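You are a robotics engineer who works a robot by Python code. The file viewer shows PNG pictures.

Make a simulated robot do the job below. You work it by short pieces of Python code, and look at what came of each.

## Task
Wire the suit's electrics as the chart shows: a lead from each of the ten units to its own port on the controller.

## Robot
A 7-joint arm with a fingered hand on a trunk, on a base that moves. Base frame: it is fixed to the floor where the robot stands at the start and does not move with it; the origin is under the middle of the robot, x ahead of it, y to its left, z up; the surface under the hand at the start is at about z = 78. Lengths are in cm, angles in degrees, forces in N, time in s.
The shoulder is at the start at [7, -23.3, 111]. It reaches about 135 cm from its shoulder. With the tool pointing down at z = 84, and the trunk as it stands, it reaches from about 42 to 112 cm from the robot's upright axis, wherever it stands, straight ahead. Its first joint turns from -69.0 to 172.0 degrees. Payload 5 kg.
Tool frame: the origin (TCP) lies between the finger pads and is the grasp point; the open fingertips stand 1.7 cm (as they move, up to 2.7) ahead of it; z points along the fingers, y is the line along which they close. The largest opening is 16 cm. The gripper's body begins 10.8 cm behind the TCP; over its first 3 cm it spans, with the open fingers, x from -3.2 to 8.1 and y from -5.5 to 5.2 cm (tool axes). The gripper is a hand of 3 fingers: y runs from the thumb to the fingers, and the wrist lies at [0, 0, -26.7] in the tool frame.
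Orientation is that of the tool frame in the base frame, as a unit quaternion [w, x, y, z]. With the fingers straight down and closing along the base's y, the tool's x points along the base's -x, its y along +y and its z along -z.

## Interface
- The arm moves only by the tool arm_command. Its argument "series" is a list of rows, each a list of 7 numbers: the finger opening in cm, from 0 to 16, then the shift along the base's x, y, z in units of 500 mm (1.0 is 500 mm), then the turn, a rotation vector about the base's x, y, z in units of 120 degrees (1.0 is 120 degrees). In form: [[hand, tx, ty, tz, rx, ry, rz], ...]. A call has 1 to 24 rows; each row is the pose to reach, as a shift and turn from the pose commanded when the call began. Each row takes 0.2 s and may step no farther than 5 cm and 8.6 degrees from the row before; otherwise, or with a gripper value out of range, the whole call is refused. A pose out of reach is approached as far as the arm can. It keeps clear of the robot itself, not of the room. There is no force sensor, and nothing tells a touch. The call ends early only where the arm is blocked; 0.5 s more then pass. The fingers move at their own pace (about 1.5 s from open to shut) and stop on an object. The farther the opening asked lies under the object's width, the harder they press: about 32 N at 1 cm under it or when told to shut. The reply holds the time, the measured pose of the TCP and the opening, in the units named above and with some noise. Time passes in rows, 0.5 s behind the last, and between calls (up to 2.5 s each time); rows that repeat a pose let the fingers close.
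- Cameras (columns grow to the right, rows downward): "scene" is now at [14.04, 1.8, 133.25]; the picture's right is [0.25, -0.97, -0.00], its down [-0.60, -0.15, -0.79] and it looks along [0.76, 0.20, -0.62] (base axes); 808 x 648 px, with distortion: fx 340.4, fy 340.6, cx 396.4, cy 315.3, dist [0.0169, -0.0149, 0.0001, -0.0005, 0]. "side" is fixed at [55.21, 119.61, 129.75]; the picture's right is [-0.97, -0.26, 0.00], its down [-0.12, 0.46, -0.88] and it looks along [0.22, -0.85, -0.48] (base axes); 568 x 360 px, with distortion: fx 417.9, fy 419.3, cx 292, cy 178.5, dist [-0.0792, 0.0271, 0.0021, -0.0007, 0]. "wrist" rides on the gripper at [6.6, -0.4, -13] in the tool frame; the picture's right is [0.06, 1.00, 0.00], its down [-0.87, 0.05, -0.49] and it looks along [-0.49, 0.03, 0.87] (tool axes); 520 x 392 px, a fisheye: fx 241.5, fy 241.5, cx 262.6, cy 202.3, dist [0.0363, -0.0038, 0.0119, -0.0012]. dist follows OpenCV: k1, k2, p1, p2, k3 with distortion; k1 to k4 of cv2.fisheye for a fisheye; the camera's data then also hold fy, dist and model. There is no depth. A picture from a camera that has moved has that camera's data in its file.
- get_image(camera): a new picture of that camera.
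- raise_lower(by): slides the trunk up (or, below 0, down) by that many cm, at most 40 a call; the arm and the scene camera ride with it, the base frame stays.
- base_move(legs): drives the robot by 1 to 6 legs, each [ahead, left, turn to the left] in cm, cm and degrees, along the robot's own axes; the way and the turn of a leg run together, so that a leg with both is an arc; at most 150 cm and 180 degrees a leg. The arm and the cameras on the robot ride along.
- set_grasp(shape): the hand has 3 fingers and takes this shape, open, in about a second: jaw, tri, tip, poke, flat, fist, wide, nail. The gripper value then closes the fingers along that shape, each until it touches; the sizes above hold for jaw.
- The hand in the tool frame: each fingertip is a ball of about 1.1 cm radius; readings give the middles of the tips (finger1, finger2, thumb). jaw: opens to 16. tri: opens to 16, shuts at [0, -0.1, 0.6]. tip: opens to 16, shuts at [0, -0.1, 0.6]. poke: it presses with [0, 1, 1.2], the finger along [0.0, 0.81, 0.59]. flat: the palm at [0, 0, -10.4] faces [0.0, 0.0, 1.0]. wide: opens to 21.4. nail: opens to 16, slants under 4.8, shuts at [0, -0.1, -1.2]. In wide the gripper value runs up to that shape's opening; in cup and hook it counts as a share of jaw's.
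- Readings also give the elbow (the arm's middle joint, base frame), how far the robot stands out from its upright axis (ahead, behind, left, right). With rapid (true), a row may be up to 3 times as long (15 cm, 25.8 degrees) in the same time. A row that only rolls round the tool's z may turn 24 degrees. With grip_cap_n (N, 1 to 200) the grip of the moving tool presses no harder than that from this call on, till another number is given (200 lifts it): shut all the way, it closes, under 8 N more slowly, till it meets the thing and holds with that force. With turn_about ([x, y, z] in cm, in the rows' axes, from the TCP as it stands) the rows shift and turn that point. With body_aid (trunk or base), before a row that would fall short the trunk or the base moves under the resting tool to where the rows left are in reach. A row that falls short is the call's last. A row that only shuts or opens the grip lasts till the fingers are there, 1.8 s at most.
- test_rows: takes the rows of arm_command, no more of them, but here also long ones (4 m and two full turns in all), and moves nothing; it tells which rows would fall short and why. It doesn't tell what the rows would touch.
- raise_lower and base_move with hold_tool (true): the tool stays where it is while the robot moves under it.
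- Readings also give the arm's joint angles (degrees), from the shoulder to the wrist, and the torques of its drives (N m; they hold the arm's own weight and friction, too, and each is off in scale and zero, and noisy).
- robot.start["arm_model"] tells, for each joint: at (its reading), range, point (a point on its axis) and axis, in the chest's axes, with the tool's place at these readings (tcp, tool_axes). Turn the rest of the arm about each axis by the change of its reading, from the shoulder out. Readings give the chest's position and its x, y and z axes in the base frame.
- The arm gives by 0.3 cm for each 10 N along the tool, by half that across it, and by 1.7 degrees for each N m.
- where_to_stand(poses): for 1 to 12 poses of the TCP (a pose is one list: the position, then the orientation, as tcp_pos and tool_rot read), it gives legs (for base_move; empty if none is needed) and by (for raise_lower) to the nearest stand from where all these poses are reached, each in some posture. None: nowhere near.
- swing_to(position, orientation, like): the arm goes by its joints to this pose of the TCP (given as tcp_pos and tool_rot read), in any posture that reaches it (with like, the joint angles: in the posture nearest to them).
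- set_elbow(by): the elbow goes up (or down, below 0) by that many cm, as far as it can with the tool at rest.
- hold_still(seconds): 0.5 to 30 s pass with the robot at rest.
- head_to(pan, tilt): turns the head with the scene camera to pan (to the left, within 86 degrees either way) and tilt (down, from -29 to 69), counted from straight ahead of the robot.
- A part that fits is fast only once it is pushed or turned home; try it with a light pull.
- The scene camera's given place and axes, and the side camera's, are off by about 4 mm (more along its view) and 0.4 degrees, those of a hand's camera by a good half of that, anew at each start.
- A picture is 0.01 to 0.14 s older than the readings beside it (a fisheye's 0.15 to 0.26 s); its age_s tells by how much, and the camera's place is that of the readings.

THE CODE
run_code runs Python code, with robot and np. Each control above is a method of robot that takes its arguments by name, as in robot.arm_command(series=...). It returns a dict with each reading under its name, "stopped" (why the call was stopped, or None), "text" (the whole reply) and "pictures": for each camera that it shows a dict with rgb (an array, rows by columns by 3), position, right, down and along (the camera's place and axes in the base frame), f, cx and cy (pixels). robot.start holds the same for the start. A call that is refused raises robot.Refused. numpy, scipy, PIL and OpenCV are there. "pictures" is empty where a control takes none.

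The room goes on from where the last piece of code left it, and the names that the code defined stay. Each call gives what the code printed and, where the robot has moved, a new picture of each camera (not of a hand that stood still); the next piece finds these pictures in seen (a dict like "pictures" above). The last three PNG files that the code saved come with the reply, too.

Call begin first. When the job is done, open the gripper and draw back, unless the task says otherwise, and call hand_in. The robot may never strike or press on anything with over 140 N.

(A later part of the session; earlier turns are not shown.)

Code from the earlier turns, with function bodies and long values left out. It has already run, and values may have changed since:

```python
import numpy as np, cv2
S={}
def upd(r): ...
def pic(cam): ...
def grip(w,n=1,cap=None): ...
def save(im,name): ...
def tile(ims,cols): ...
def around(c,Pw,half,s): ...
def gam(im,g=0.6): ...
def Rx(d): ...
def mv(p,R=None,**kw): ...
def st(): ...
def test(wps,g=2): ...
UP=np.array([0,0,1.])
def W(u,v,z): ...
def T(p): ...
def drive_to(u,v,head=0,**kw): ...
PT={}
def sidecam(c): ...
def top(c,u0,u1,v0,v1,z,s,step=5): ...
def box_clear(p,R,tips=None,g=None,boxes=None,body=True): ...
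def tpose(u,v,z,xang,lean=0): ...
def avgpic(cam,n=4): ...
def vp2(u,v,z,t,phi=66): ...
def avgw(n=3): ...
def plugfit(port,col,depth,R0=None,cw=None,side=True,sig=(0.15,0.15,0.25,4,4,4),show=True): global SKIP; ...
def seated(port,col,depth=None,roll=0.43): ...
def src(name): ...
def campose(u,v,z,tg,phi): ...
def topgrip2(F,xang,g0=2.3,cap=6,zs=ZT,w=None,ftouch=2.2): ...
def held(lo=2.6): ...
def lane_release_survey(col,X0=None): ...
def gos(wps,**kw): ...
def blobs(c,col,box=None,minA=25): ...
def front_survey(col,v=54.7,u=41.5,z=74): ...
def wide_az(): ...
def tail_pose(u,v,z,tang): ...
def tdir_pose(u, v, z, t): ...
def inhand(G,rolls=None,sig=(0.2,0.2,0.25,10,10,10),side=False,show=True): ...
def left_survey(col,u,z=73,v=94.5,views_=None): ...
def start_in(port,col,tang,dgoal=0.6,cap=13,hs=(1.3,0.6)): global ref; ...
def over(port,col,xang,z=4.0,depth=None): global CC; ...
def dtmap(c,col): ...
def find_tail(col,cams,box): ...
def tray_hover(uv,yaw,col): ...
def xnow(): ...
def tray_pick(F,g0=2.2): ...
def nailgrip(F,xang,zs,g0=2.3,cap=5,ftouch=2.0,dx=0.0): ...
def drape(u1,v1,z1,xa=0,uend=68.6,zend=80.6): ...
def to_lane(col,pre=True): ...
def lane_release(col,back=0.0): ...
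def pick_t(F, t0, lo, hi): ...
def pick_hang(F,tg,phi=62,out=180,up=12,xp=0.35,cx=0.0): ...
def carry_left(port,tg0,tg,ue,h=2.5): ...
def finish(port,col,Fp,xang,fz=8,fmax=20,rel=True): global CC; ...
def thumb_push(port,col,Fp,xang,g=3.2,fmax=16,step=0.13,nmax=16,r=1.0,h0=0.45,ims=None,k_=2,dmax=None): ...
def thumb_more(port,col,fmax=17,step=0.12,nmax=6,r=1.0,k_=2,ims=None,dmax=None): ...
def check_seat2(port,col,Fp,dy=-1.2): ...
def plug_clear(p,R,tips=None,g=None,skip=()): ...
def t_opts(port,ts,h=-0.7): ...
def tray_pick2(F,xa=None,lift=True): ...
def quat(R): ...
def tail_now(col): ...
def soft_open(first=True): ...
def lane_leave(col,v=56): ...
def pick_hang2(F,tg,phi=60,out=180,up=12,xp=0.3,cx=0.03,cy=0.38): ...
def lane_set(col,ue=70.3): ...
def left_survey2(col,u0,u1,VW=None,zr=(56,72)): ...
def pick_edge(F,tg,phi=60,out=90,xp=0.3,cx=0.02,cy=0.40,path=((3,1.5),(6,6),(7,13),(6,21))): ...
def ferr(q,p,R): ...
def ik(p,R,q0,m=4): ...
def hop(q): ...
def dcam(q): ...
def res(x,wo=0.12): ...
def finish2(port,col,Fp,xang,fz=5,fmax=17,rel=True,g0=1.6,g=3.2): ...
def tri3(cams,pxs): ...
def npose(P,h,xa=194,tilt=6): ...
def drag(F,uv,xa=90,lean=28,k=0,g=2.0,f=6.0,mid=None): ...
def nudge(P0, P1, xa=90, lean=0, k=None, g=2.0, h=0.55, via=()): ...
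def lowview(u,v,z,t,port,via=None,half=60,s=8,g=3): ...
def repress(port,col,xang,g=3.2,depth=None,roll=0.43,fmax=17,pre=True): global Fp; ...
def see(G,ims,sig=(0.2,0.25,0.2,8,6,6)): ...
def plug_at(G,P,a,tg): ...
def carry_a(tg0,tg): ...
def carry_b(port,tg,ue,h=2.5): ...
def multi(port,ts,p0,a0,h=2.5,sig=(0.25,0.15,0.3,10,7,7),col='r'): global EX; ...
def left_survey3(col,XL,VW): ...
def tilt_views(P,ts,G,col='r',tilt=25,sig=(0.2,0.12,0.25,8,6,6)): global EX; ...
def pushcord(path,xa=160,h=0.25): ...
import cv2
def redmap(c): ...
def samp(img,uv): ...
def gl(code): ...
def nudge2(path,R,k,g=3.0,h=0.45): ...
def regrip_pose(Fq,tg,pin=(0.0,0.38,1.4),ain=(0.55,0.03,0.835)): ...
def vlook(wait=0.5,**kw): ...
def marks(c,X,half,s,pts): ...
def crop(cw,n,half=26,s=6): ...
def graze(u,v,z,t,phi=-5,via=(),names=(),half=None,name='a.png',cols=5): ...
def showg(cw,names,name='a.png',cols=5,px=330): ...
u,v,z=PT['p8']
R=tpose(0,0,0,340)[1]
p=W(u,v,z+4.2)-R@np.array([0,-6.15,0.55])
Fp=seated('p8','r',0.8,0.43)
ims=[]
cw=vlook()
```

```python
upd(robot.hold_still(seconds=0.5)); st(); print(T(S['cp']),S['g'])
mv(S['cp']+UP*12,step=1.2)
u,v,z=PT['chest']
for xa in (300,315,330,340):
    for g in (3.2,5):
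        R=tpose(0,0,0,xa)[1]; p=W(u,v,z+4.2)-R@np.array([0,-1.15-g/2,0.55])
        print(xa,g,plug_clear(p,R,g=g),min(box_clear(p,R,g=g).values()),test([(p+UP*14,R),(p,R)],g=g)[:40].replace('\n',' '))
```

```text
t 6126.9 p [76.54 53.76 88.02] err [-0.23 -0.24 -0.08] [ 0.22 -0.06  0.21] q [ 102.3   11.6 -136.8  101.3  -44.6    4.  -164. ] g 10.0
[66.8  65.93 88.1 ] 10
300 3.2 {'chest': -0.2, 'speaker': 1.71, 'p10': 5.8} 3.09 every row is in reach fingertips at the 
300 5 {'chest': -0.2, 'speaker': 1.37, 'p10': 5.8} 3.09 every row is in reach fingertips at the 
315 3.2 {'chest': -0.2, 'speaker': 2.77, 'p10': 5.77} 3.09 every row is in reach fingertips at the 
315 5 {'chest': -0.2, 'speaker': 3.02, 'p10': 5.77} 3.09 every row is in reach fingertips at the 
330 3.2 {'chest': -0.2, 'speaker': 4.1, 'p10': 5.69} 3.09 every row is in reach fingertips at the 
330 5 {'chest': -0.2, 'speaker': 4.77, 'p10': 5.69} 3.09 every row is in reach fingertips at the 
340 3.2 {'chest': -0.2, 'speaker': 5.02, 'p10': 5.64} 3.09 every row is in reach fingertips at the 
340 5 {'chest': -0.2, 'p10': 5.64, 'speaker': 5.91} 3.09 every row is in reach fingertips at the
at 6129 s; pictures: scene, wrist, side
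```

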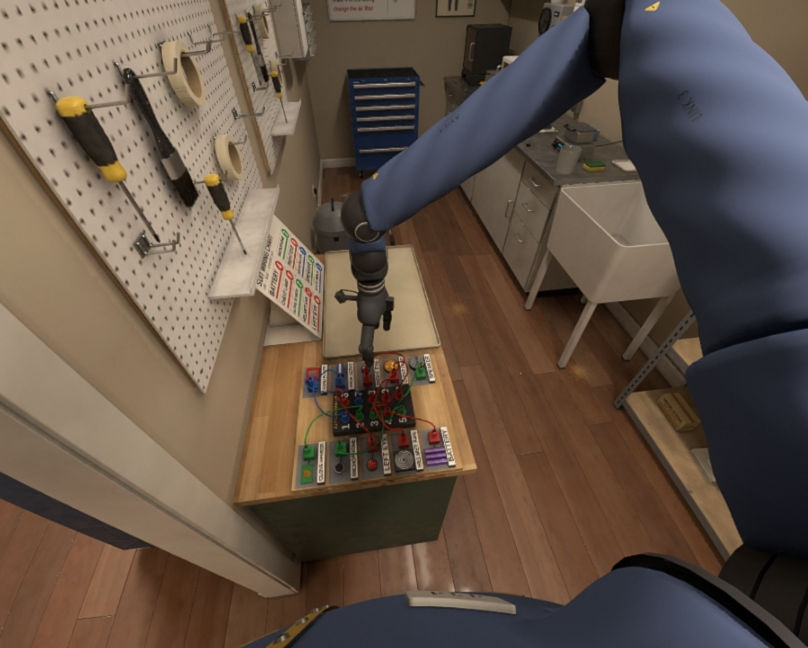

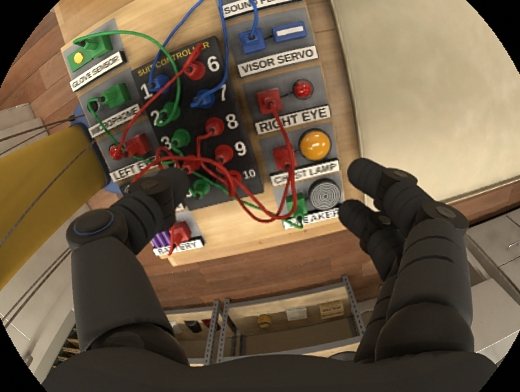

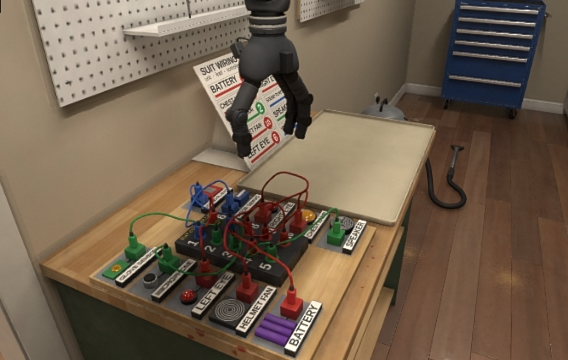

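```python
u,v,z=PT['chest']; xa=330; R=tpose(0,0,0,xa)[1]; p=W(u,v,z+4.2)-R@np.array([0,-2.75,0.55])
gos([(p+R[:,1]*6+UP*15,R)],g=3.2,step=1.8,astep=4)
gos([(p+R[:,1]*6+UP*1.5,R),(p+R[:,1]*2.2+UP*1.3,R)],g=3.2,step=1.2); cw=vlook(); S['off']=S['cp']-S['vp']; print(cw['nl'],T(S['off']))
Fp=seated('chest','r',0.82,0.43); Fp['depth']=0.82
ims=[]; log=thumb_push('chest','r',Fp,xa,g=3.2,fmax=16,nmax=15,ims=ims,h0=0.35)
mv(S['cp']+UP*1.8,step=0.6); mv(S['cp']+R[:,1]*6,step=1.0); cw=vlook()
save(tile(ims+[gam(around(cw,W(*PT['chest'])+UP*2,27,4),0.7)],6),'a.png')
```

```text
35 [-0.26  0.33  0.11]
  d 0.48 F 0.8 [ 0.06 -0.03] [ 0.03 -2.75  0.47]
  d 0.52 F 1.8 [ 0.   -0.02] [ 0.03 -2.75  0.47]
  d 0.56 F 2.5 [-0.03 -0.05] [ 0.02 -2.74  0.43]
  d 0.75 F 3.8 [-0.02 -0.  ] [ 0.03 -2.74  0.55]
  d 0.87 F 6.1 [0.01 0.01] [ 0.03 -2.74  0.55]
  d 0.87 F 6.2 [-0.   -0.03] [ 0.03 -2.74  0.55]
  d 0.77 F 8.6 [0.03 0.05] [ 0.01 -2.77  0.42]
  d 0.84 F 11.5 [0.   0.03] [-0.01 -2.77  0.5 ]
  d 0.90 F 12.6 [ 0.03 -0.04] [ 0.04 -2.8   0.53]
  d 0.89 F 15.5 [0.06 0.01] [ 0.04 -2.8   0.53]
  d 0.91 F 19.9 [0.03 0.08] [-0.01 -2.78  0.52]
at 6157 s; pictures: scene, wrist, side, a.png
```

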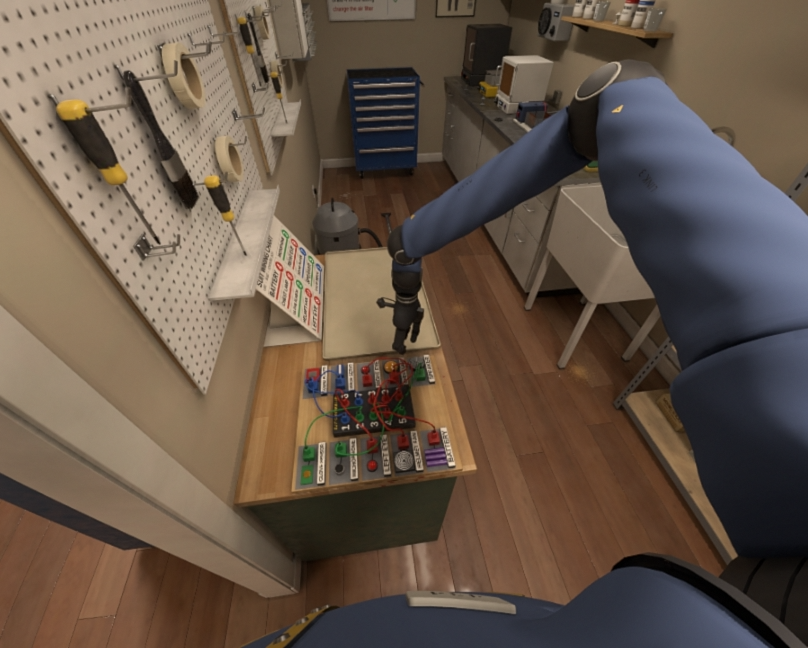

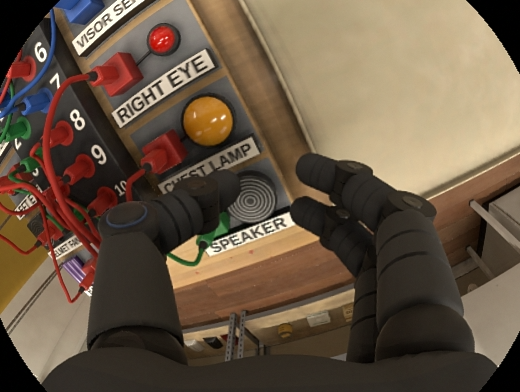

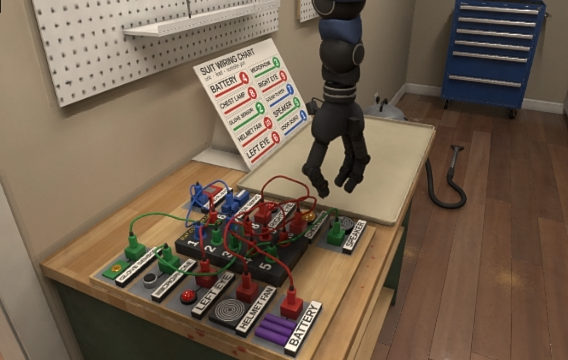

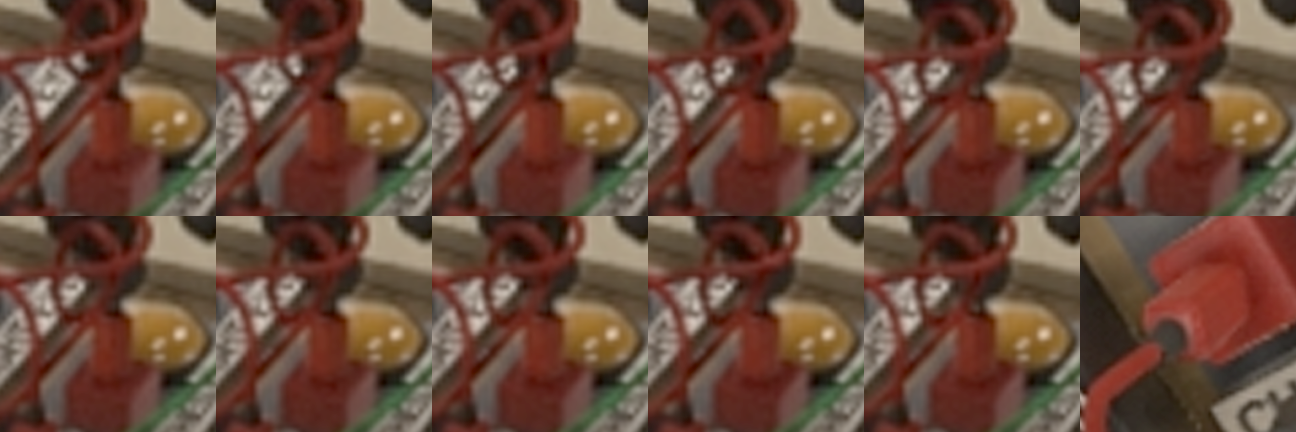

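```python
mv(S['cp']+UP*12,step=1.8)
gos([tpose(60,52,103,270),tpose(60,52,104,215),vp2(60,53,104,208,50),campose(56,44,93,214,10),campose(59,46.5,84,220,1)],g=3,step=2.0,astep=5)
cw5=graze(61,48.5,83.25,222,phi=0,names=('chest','reye','visor','sound','p10','p9','p8','p7','p6','p3'))
X=W(*PT['p8'])+UP*1.2; save(gam(around(cw5,X,80,9),0.6)[::-1,::-1][300:1150],'b.png')
```

```text
('tray', 0.91) {'reye': 3.95, 'chest': 4.78, 'visor': 8.74}
at 6176 s; pictures: scene, wrist, side, a.png, b.png
```

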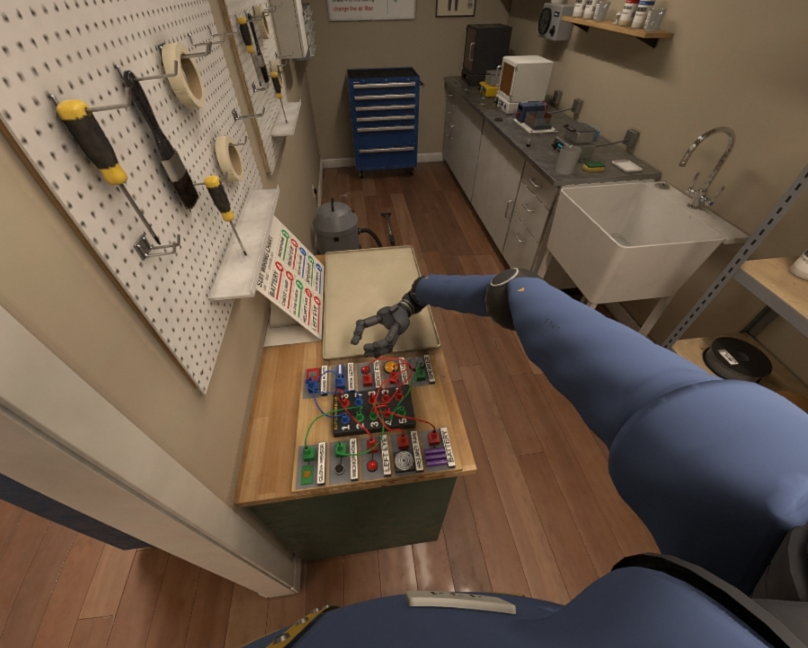

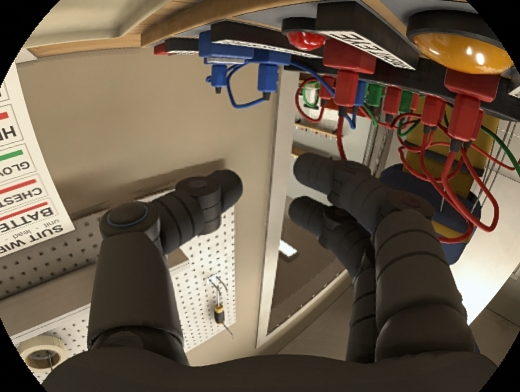

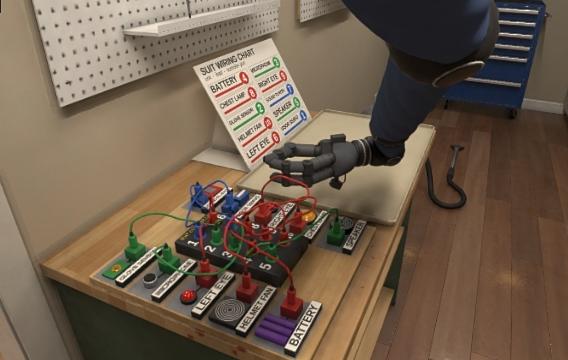

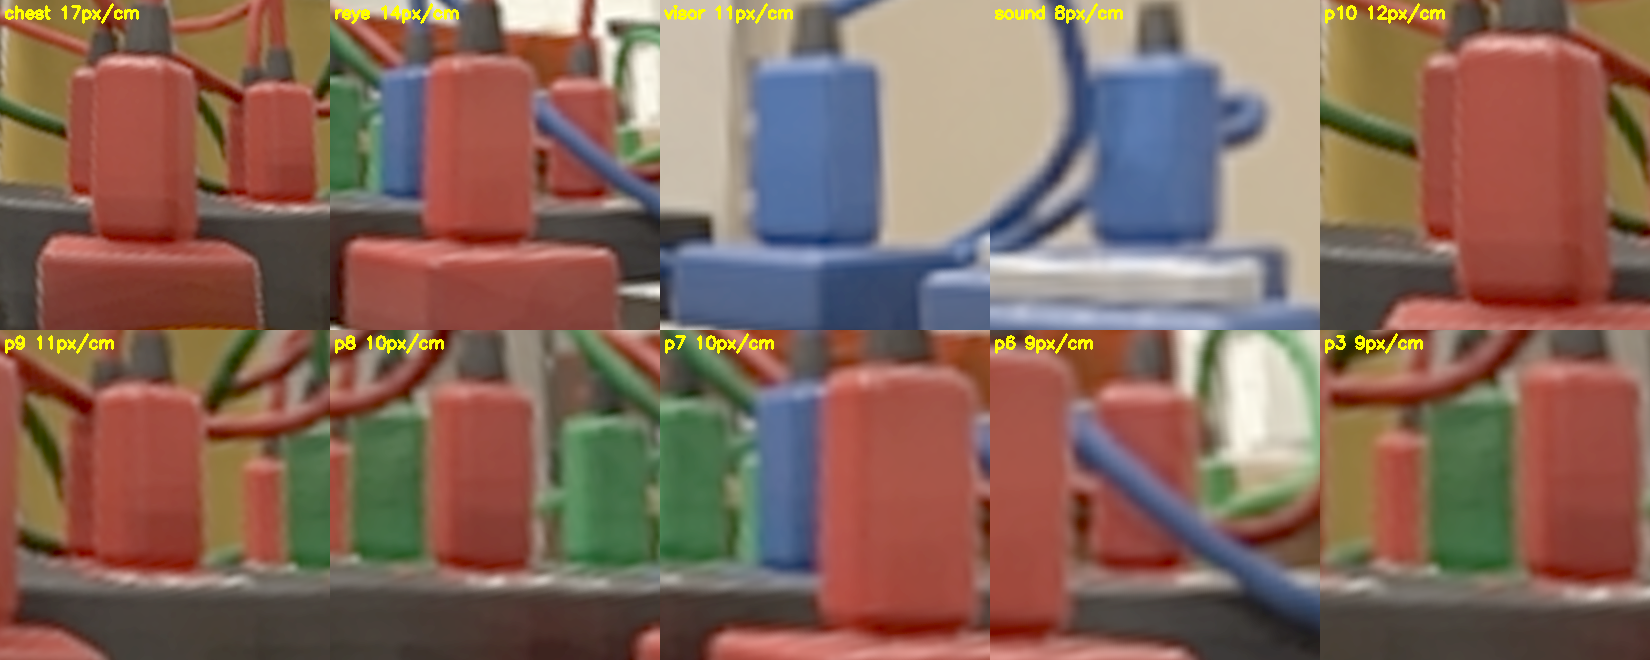

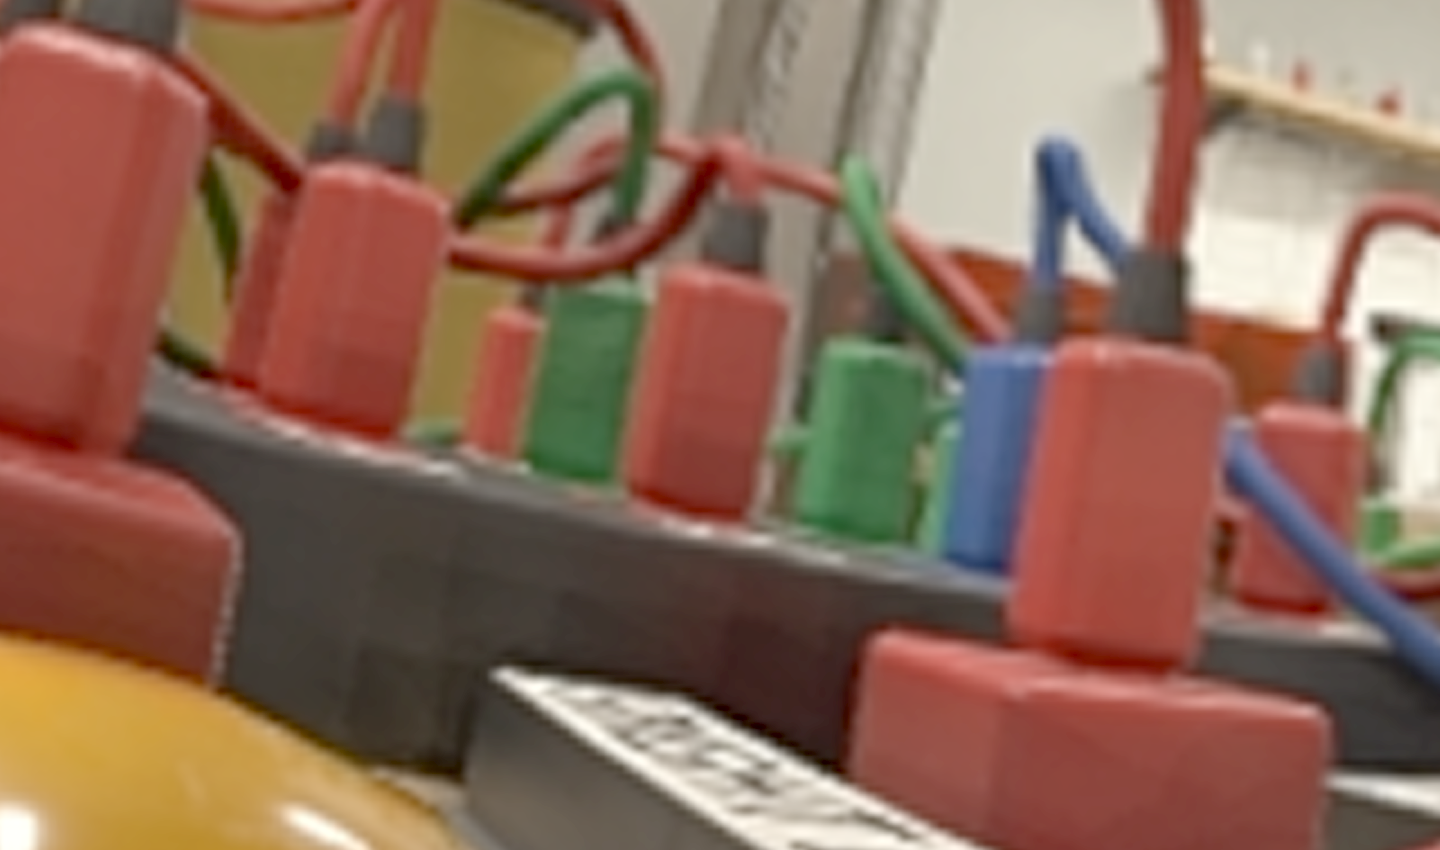

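```python
gos([campose(59,46.5,84,220,1),campose(56,44,93,214,10),vp2(60,53,104,208,50),tpose(62,66,106,180),tpose(62,72,107,140)],g=3,step=2.2,astep=5)
drive_to(73,153,-90,hold_tool=True); S['off']=np.zeros(3); S['vo']=np.zeros(3)
via=[vp2(66,92,102,125,50),campose(62,105,93,120,12),campose(63,102,84,118,0)]
for (u_,v_,t_) in ((64,99,115),(70,98,115),(78,97,124),(74,98,100)):
    pc,Rc=campose(u_,v_,83.0,t_,-4); print(u_,v_,t_,T(pc),min(box_clear(pc,Rc,g=3).items(),key=lambda x:x[1]),plug_clear(pc,Rc,g=3),test(via+[(pc,Rc)],g=3)[:120].replace('\n',' '))
```

```text
base [ 73.01 153.03   0.  ] -90.3 tcp [ 61.52  71.84 106.88]
64 99 115 [69.89 87.98 90.55] ('board', 6.32) {'leye': 4.88, 'fan': 5.72, 'mic': 6.78} every row is in reach fingertips at the last pose, as now bent (base frame): [[86.0, 75.3, 89.2], [86.1, 75.4, 92.2], [8
70 98 115 [75.89 86.98 90.55] ('board', 5.43) {'mic': 3.8, 'leye': 4.62, 'fan': 7.63} every row is in reach fingertips at the last pose, as now bent (base frame): [[91.8, 73.3, 89.2], [91.9, 73.4, 92.2], [8
78 97 124 [85.54 87.04 90.55] ('board', 4.6) {'glove': 4.43, 'mic': 4.6, 'leye': 8.12} every row is in reach fingertips at the last pose, as now bent (base frame): [[101.3, 72.2, 89.2], [101.3, 72.3, 92.2], 
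74 98 100 [76.83 85.83 90.55] ('board', 5.4) {'mic': 3.05, 'leye': 4.94, 'glove': 5.88} every row is in reach fingertips at the last pose, as now bent (base frame): [[92.4, 71.3, 89.2], [92.5, 71.4, 92.2], [8
at 6189 s; pictures: scene, wrist, side
```

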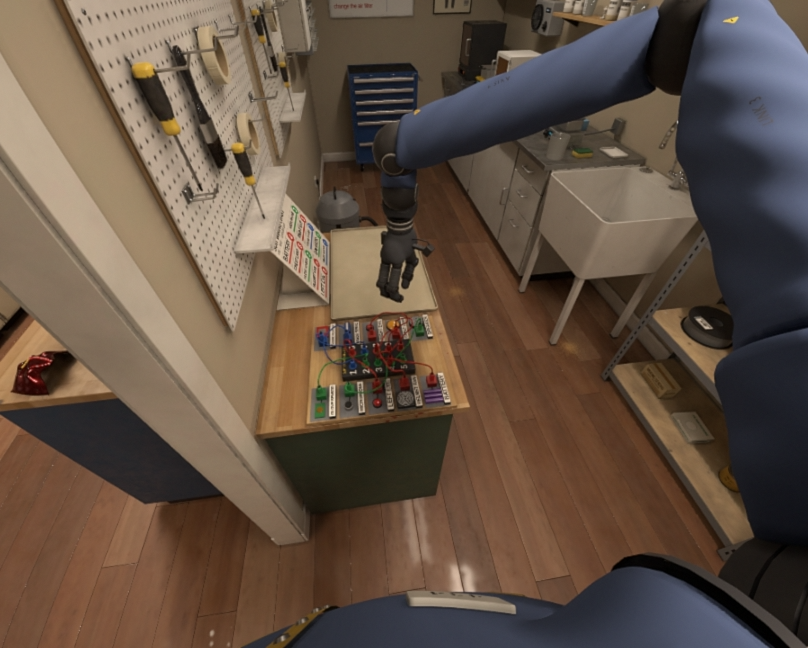

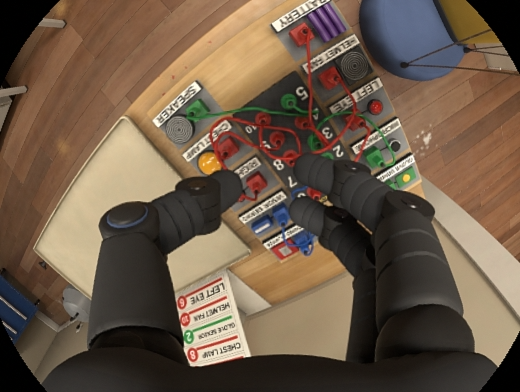

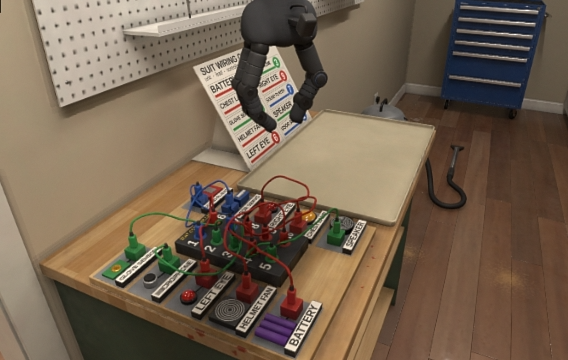

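```python
cw6=graze(66,98,83.0,105,phi=-4,via=via,names=('batt','fan','leye','mic','glove','p5','p4','p3','p2','p1'))
cw7=graze(75.5,98,83.0,108,phi=-4,names=('batt','fan','leye','mic','glove','p5','p4','p3','p2','p1'),name='b.png')
```

```text
('board', 5.41) {'leye': 3.61, 'fan': 5.25, 'mic': 5.67}
('board', 5.42) {'mic': 4.09, 'glove': 4.42, 'leye': 6.02}
at 6209 s; pictures: scene, wrist, side, a.png, b.png
```

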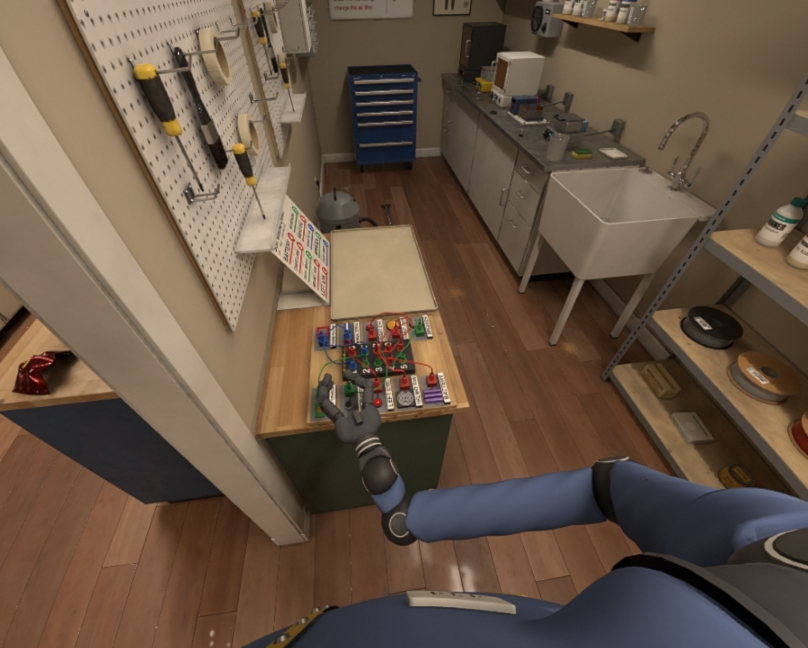

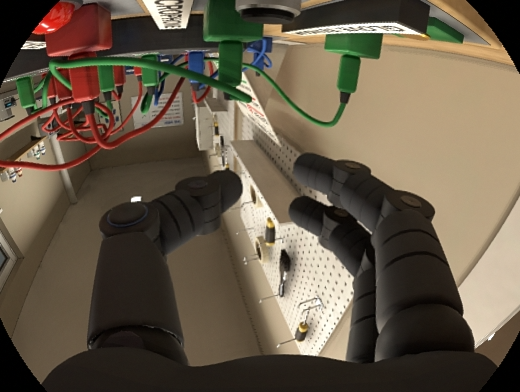

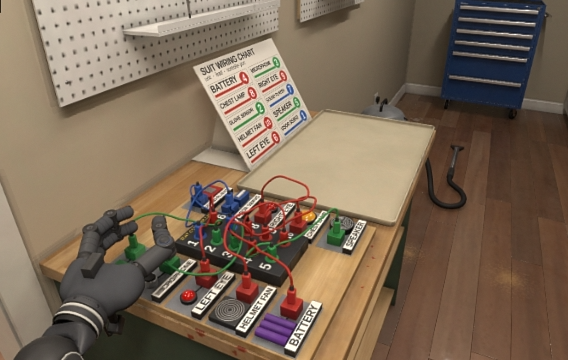

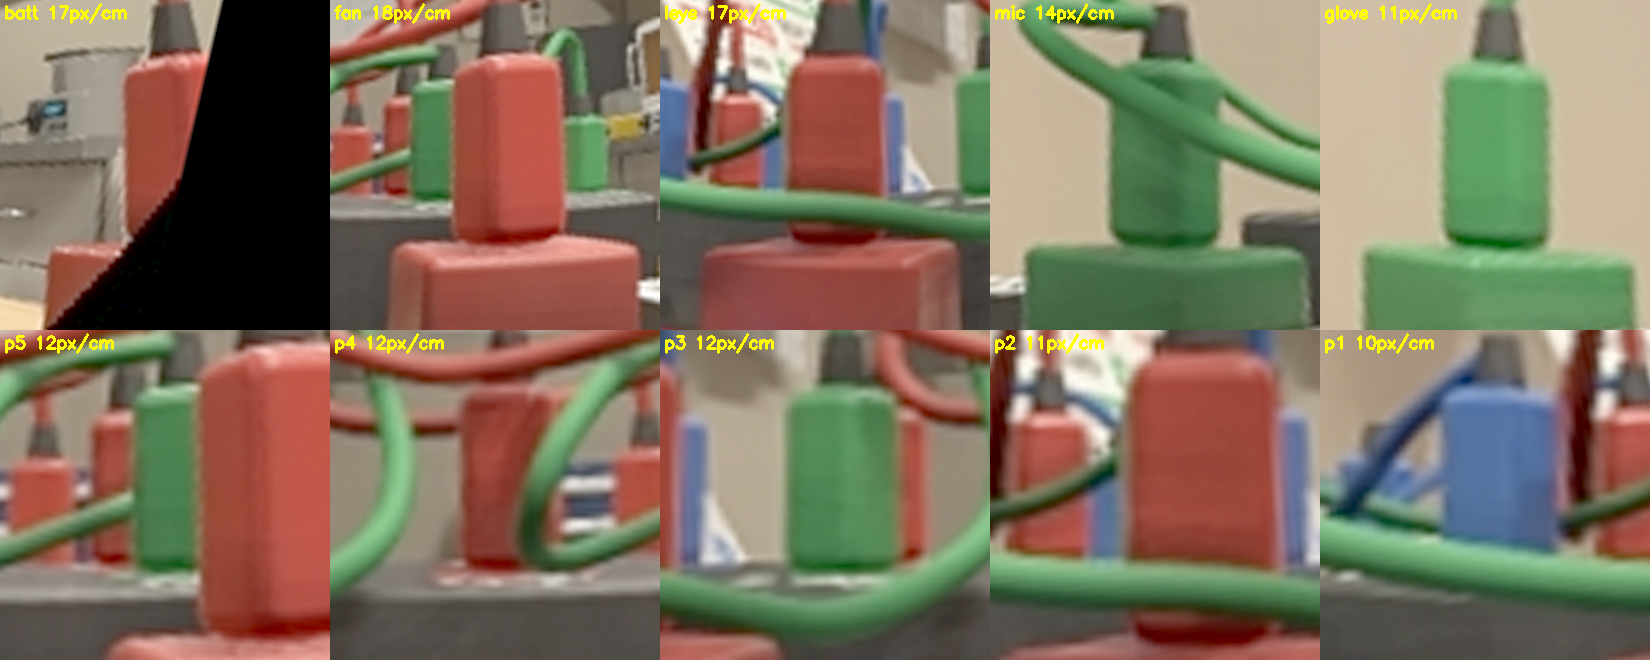

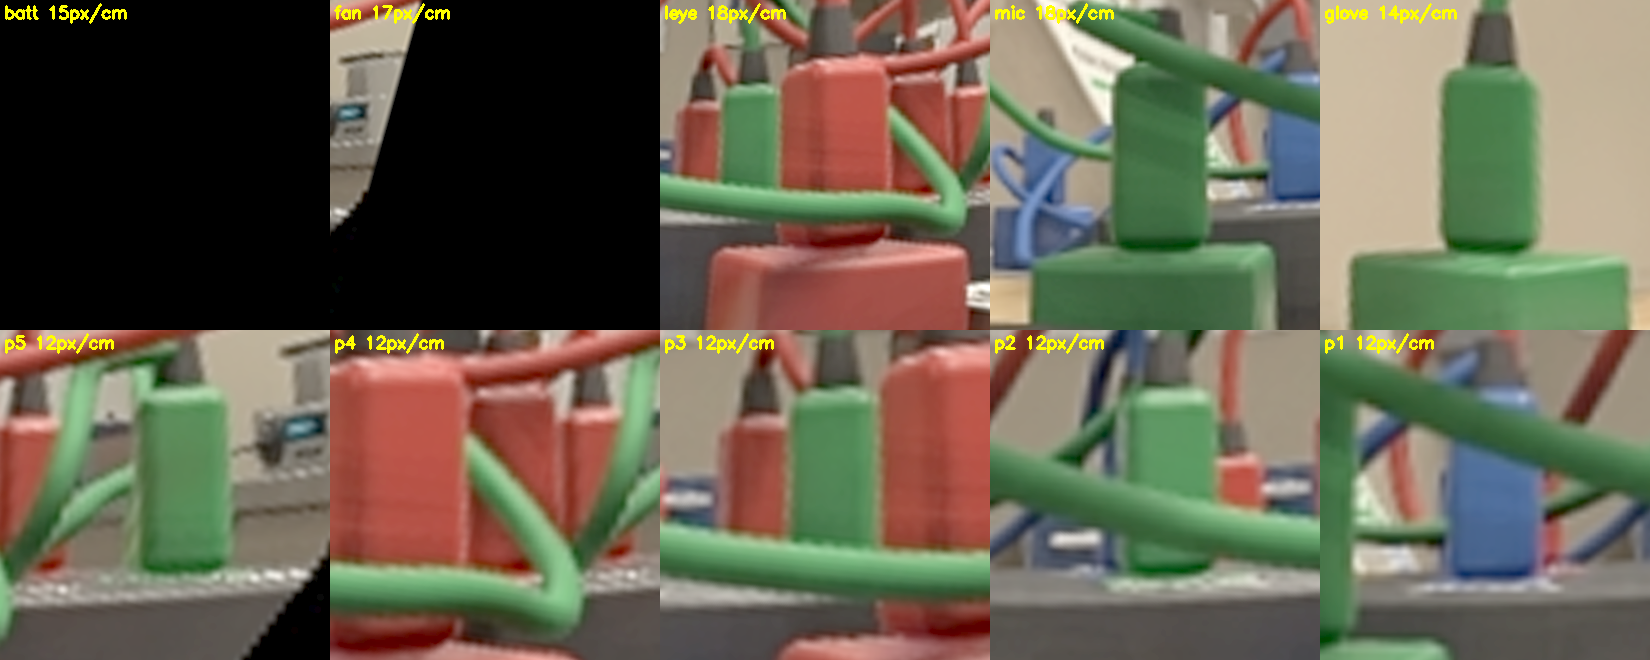

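```python
showg(cw6,('leye','p4','fan'),'c.png',cols=3,px=520)
wps=[campose(73,104,84.5,112,0),campose(68,105,94,120,12),vp2(66,92,104,125,50),tpose(66,80,106,165),tpose(62,74.5,104,180)]
tx=test(wps,g=3); assert tx.startswith('every'),tx
gos(wps,g=3,step=2.0,astep=4); grip(16,2); upd(robot.hold_still(seconds=0.8)); cwT=avgw(4)
save(top(cwT,48,92,54,94,84,27),'a.png')
cd=avgpic('side',3)[0]; save(cv2.resize(cd['rgb'][35:180,185:320],None,fx=7,fy=7,interpolation=cv2.INTER_CUBIC),'b.png')
```

```text
at 6224 s; pictures: scene, wrist, side, c.png, a.png, b.png
```

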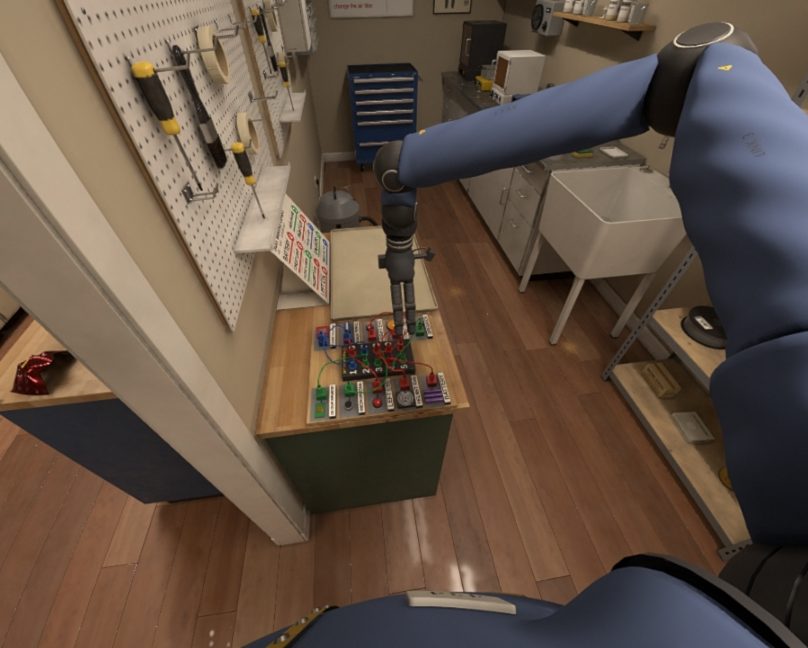

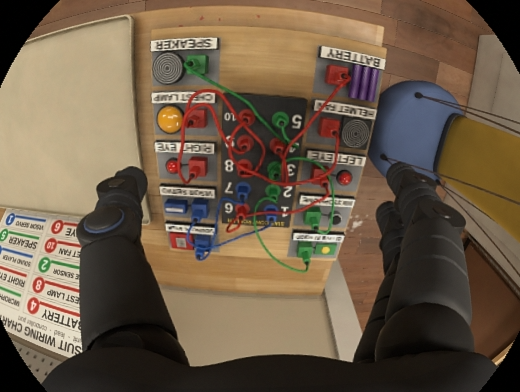

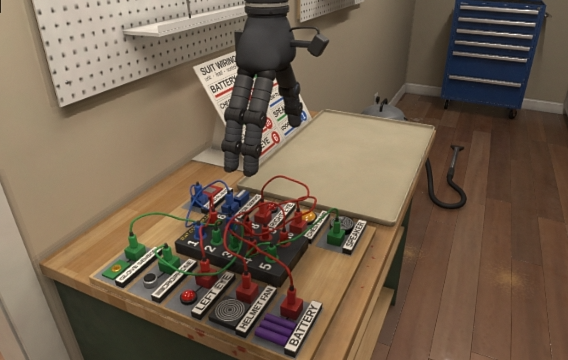

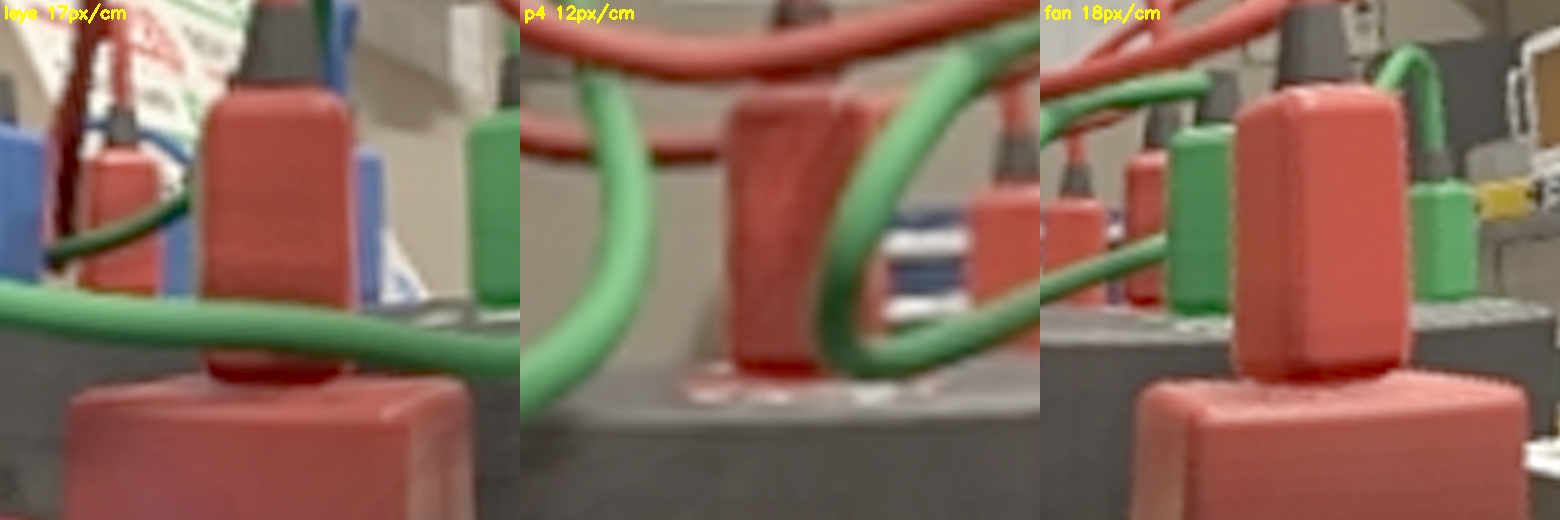

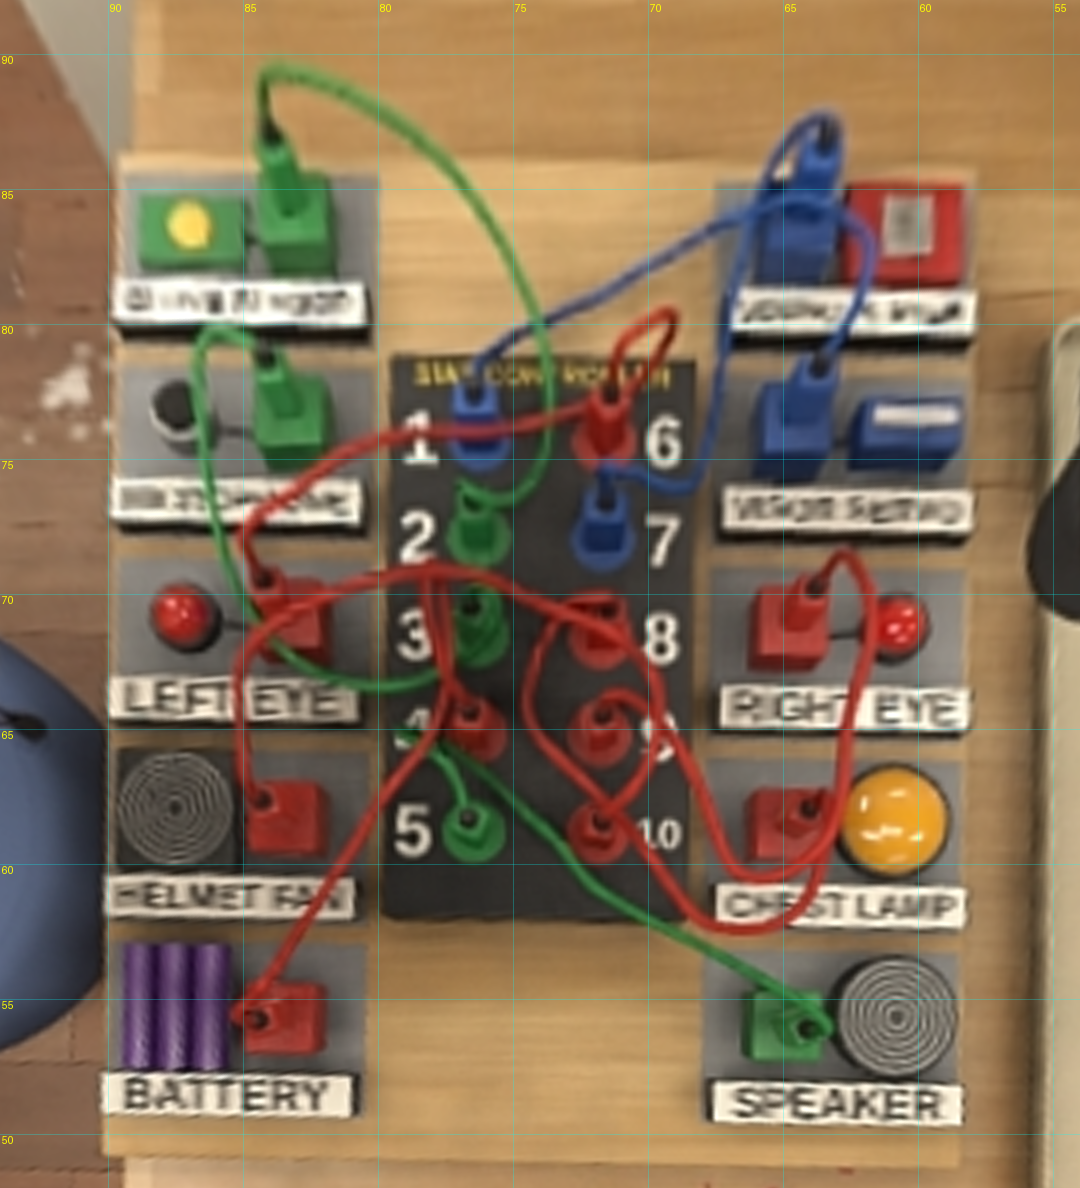

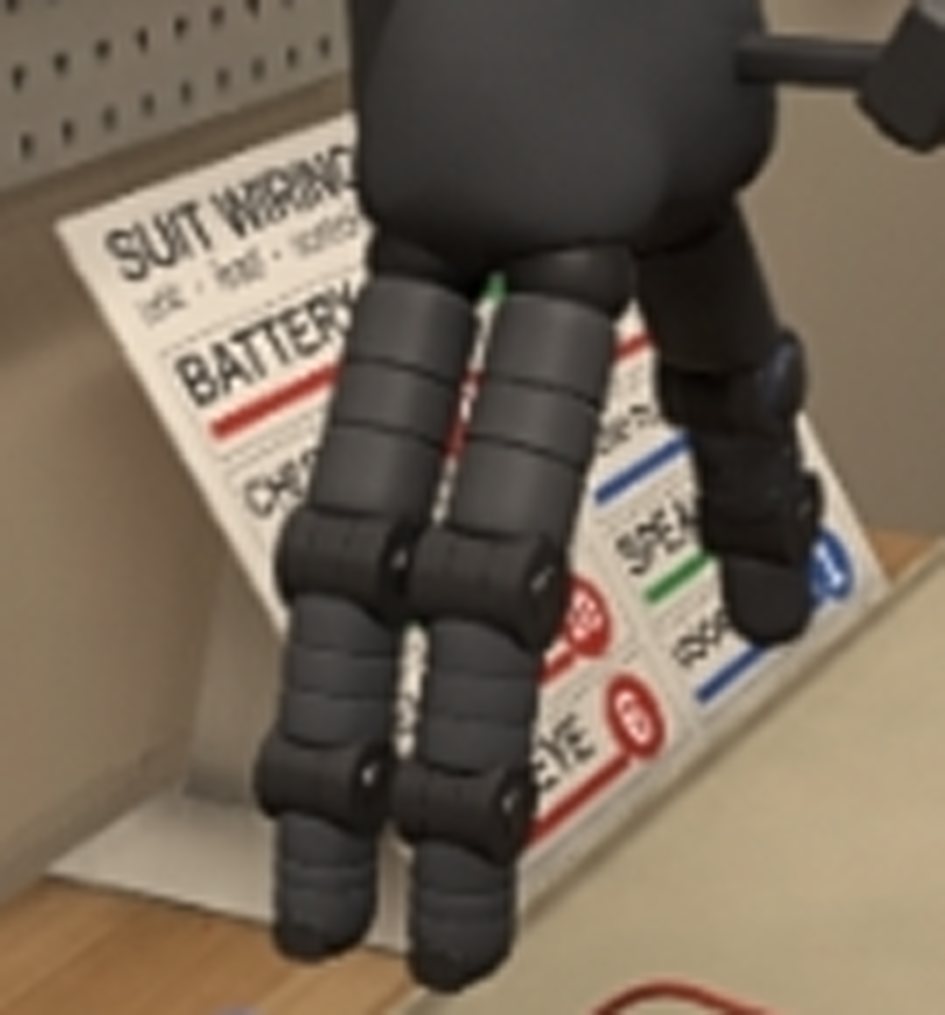

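```python
wps=[tpose(58,78,112,170),tpose(32,92,114,160)]
tx=test(wps,g=16); assert tx.startswith('every'),tx
gos(wps,g=16,step=2.5,astep=5); upd(robot.hold_still(seconds=5)); st()
cd=avgpic('side',4)[0]
save(cv2.resize(cd['rgb'][35:180,185:320],None,fx=6,fy=6,interpolation=cv2.INTER_CUBIC),'a.png')
save(cv2.resize(cd['rgb'][165:360,85:385],None,fx=4.5,fy=4.5,interpolation=cv2.INTER_CUBIC),'b.png')
```

```text
t 6233.6 p [ 46.73  85.41 113.99] err [-0.02 -0.05 -0.01] [-0.03 -0.11 -0.05] q [ 123.1   61.6 -125.1  122.8  -77.4    9.5  -12.7] g 15.95
at 6234 s; pictures: scene, wrist, side, a.png, b.png
```

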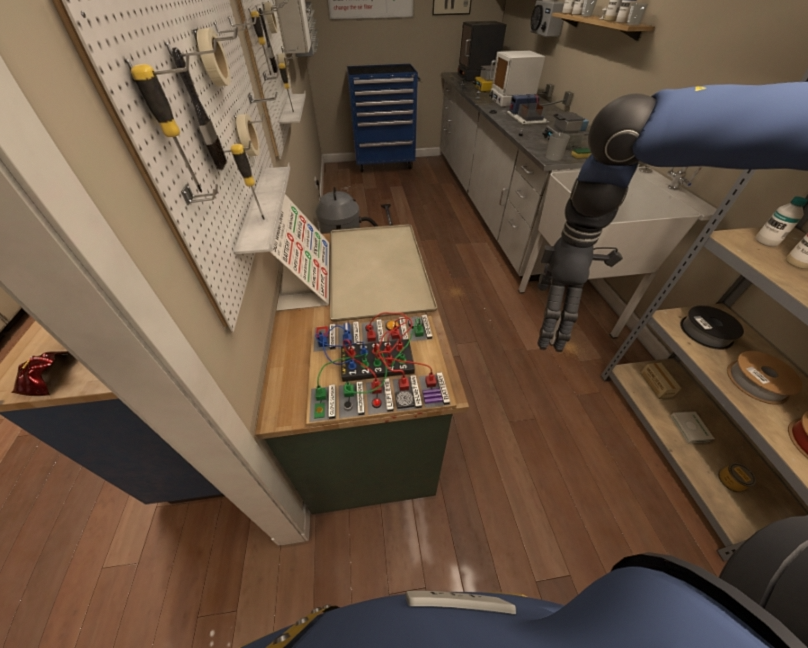

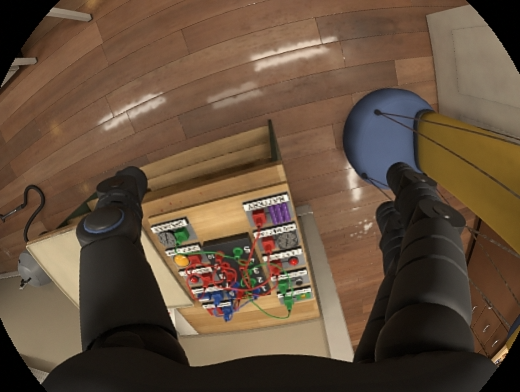

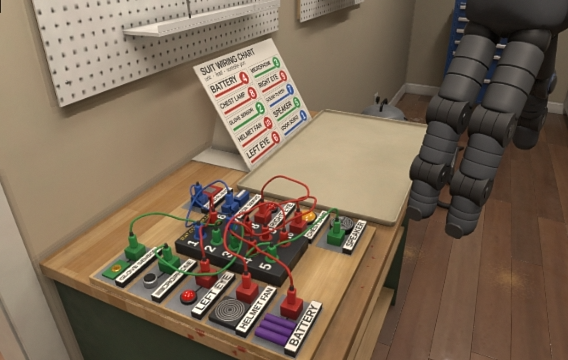

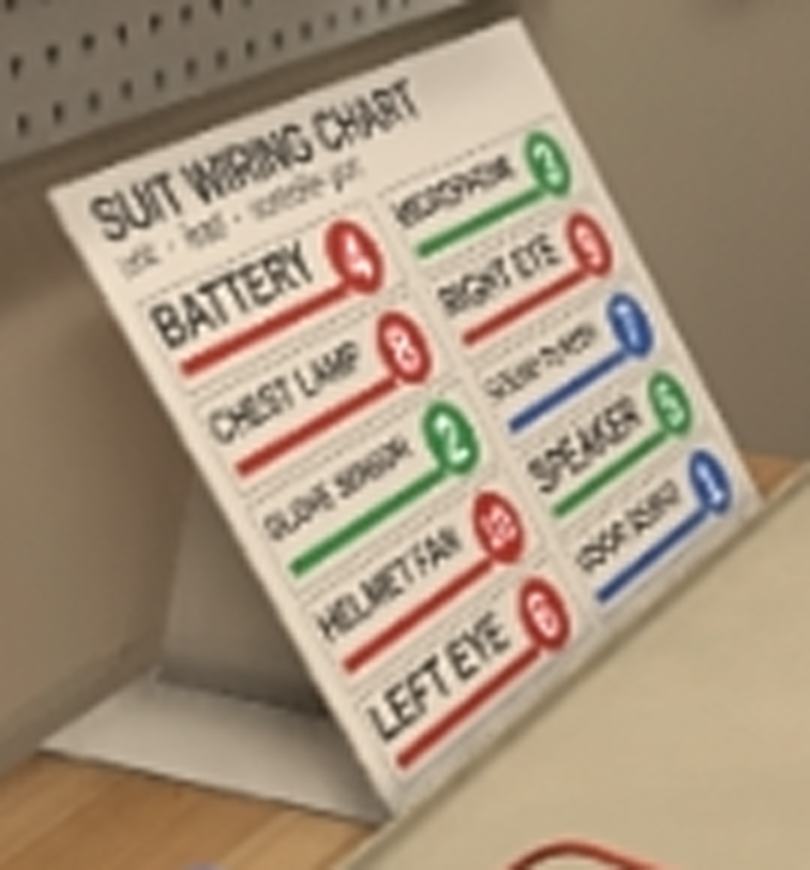

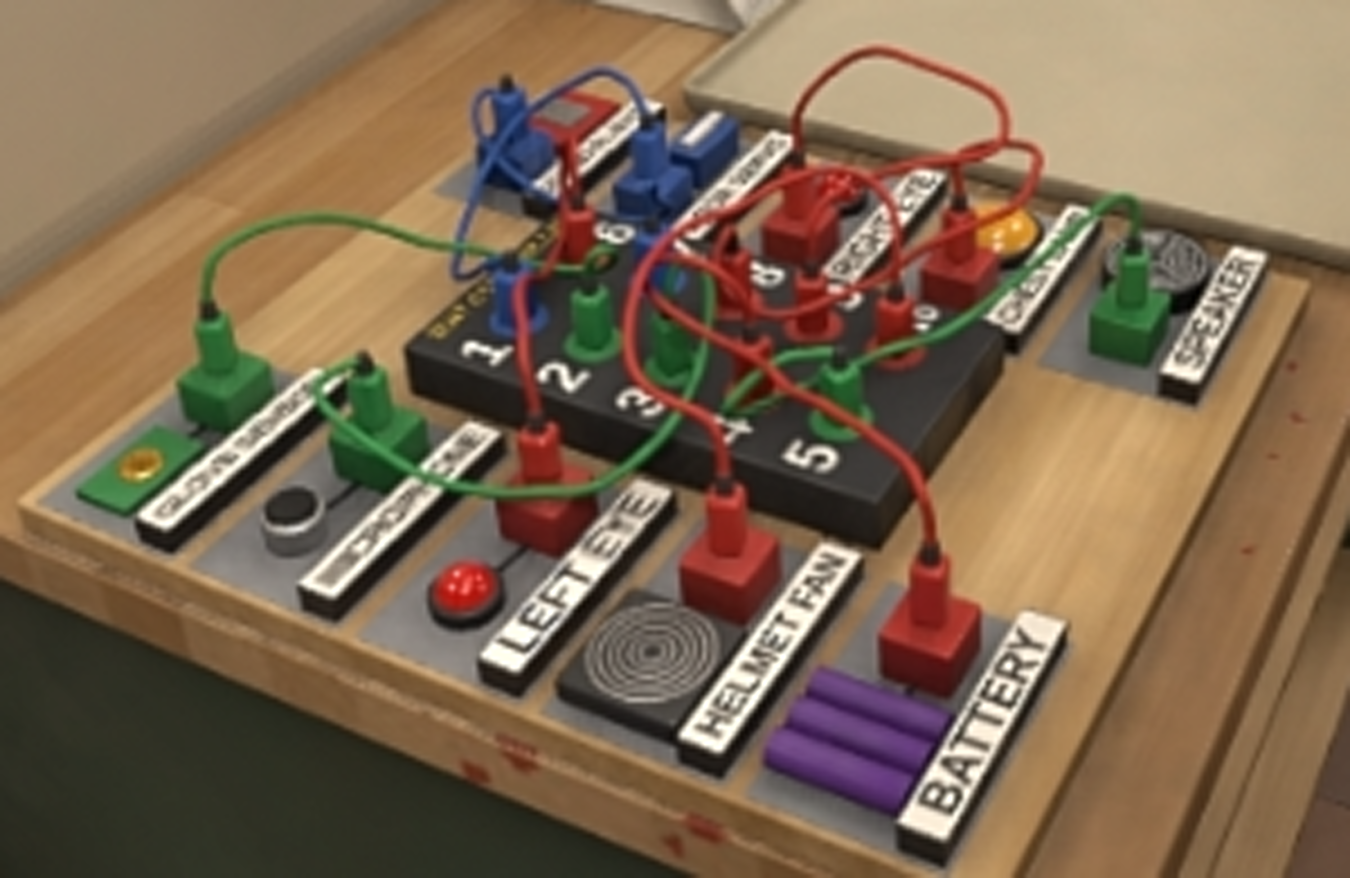

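Request:
hand_in()

```text
Handed in.
```

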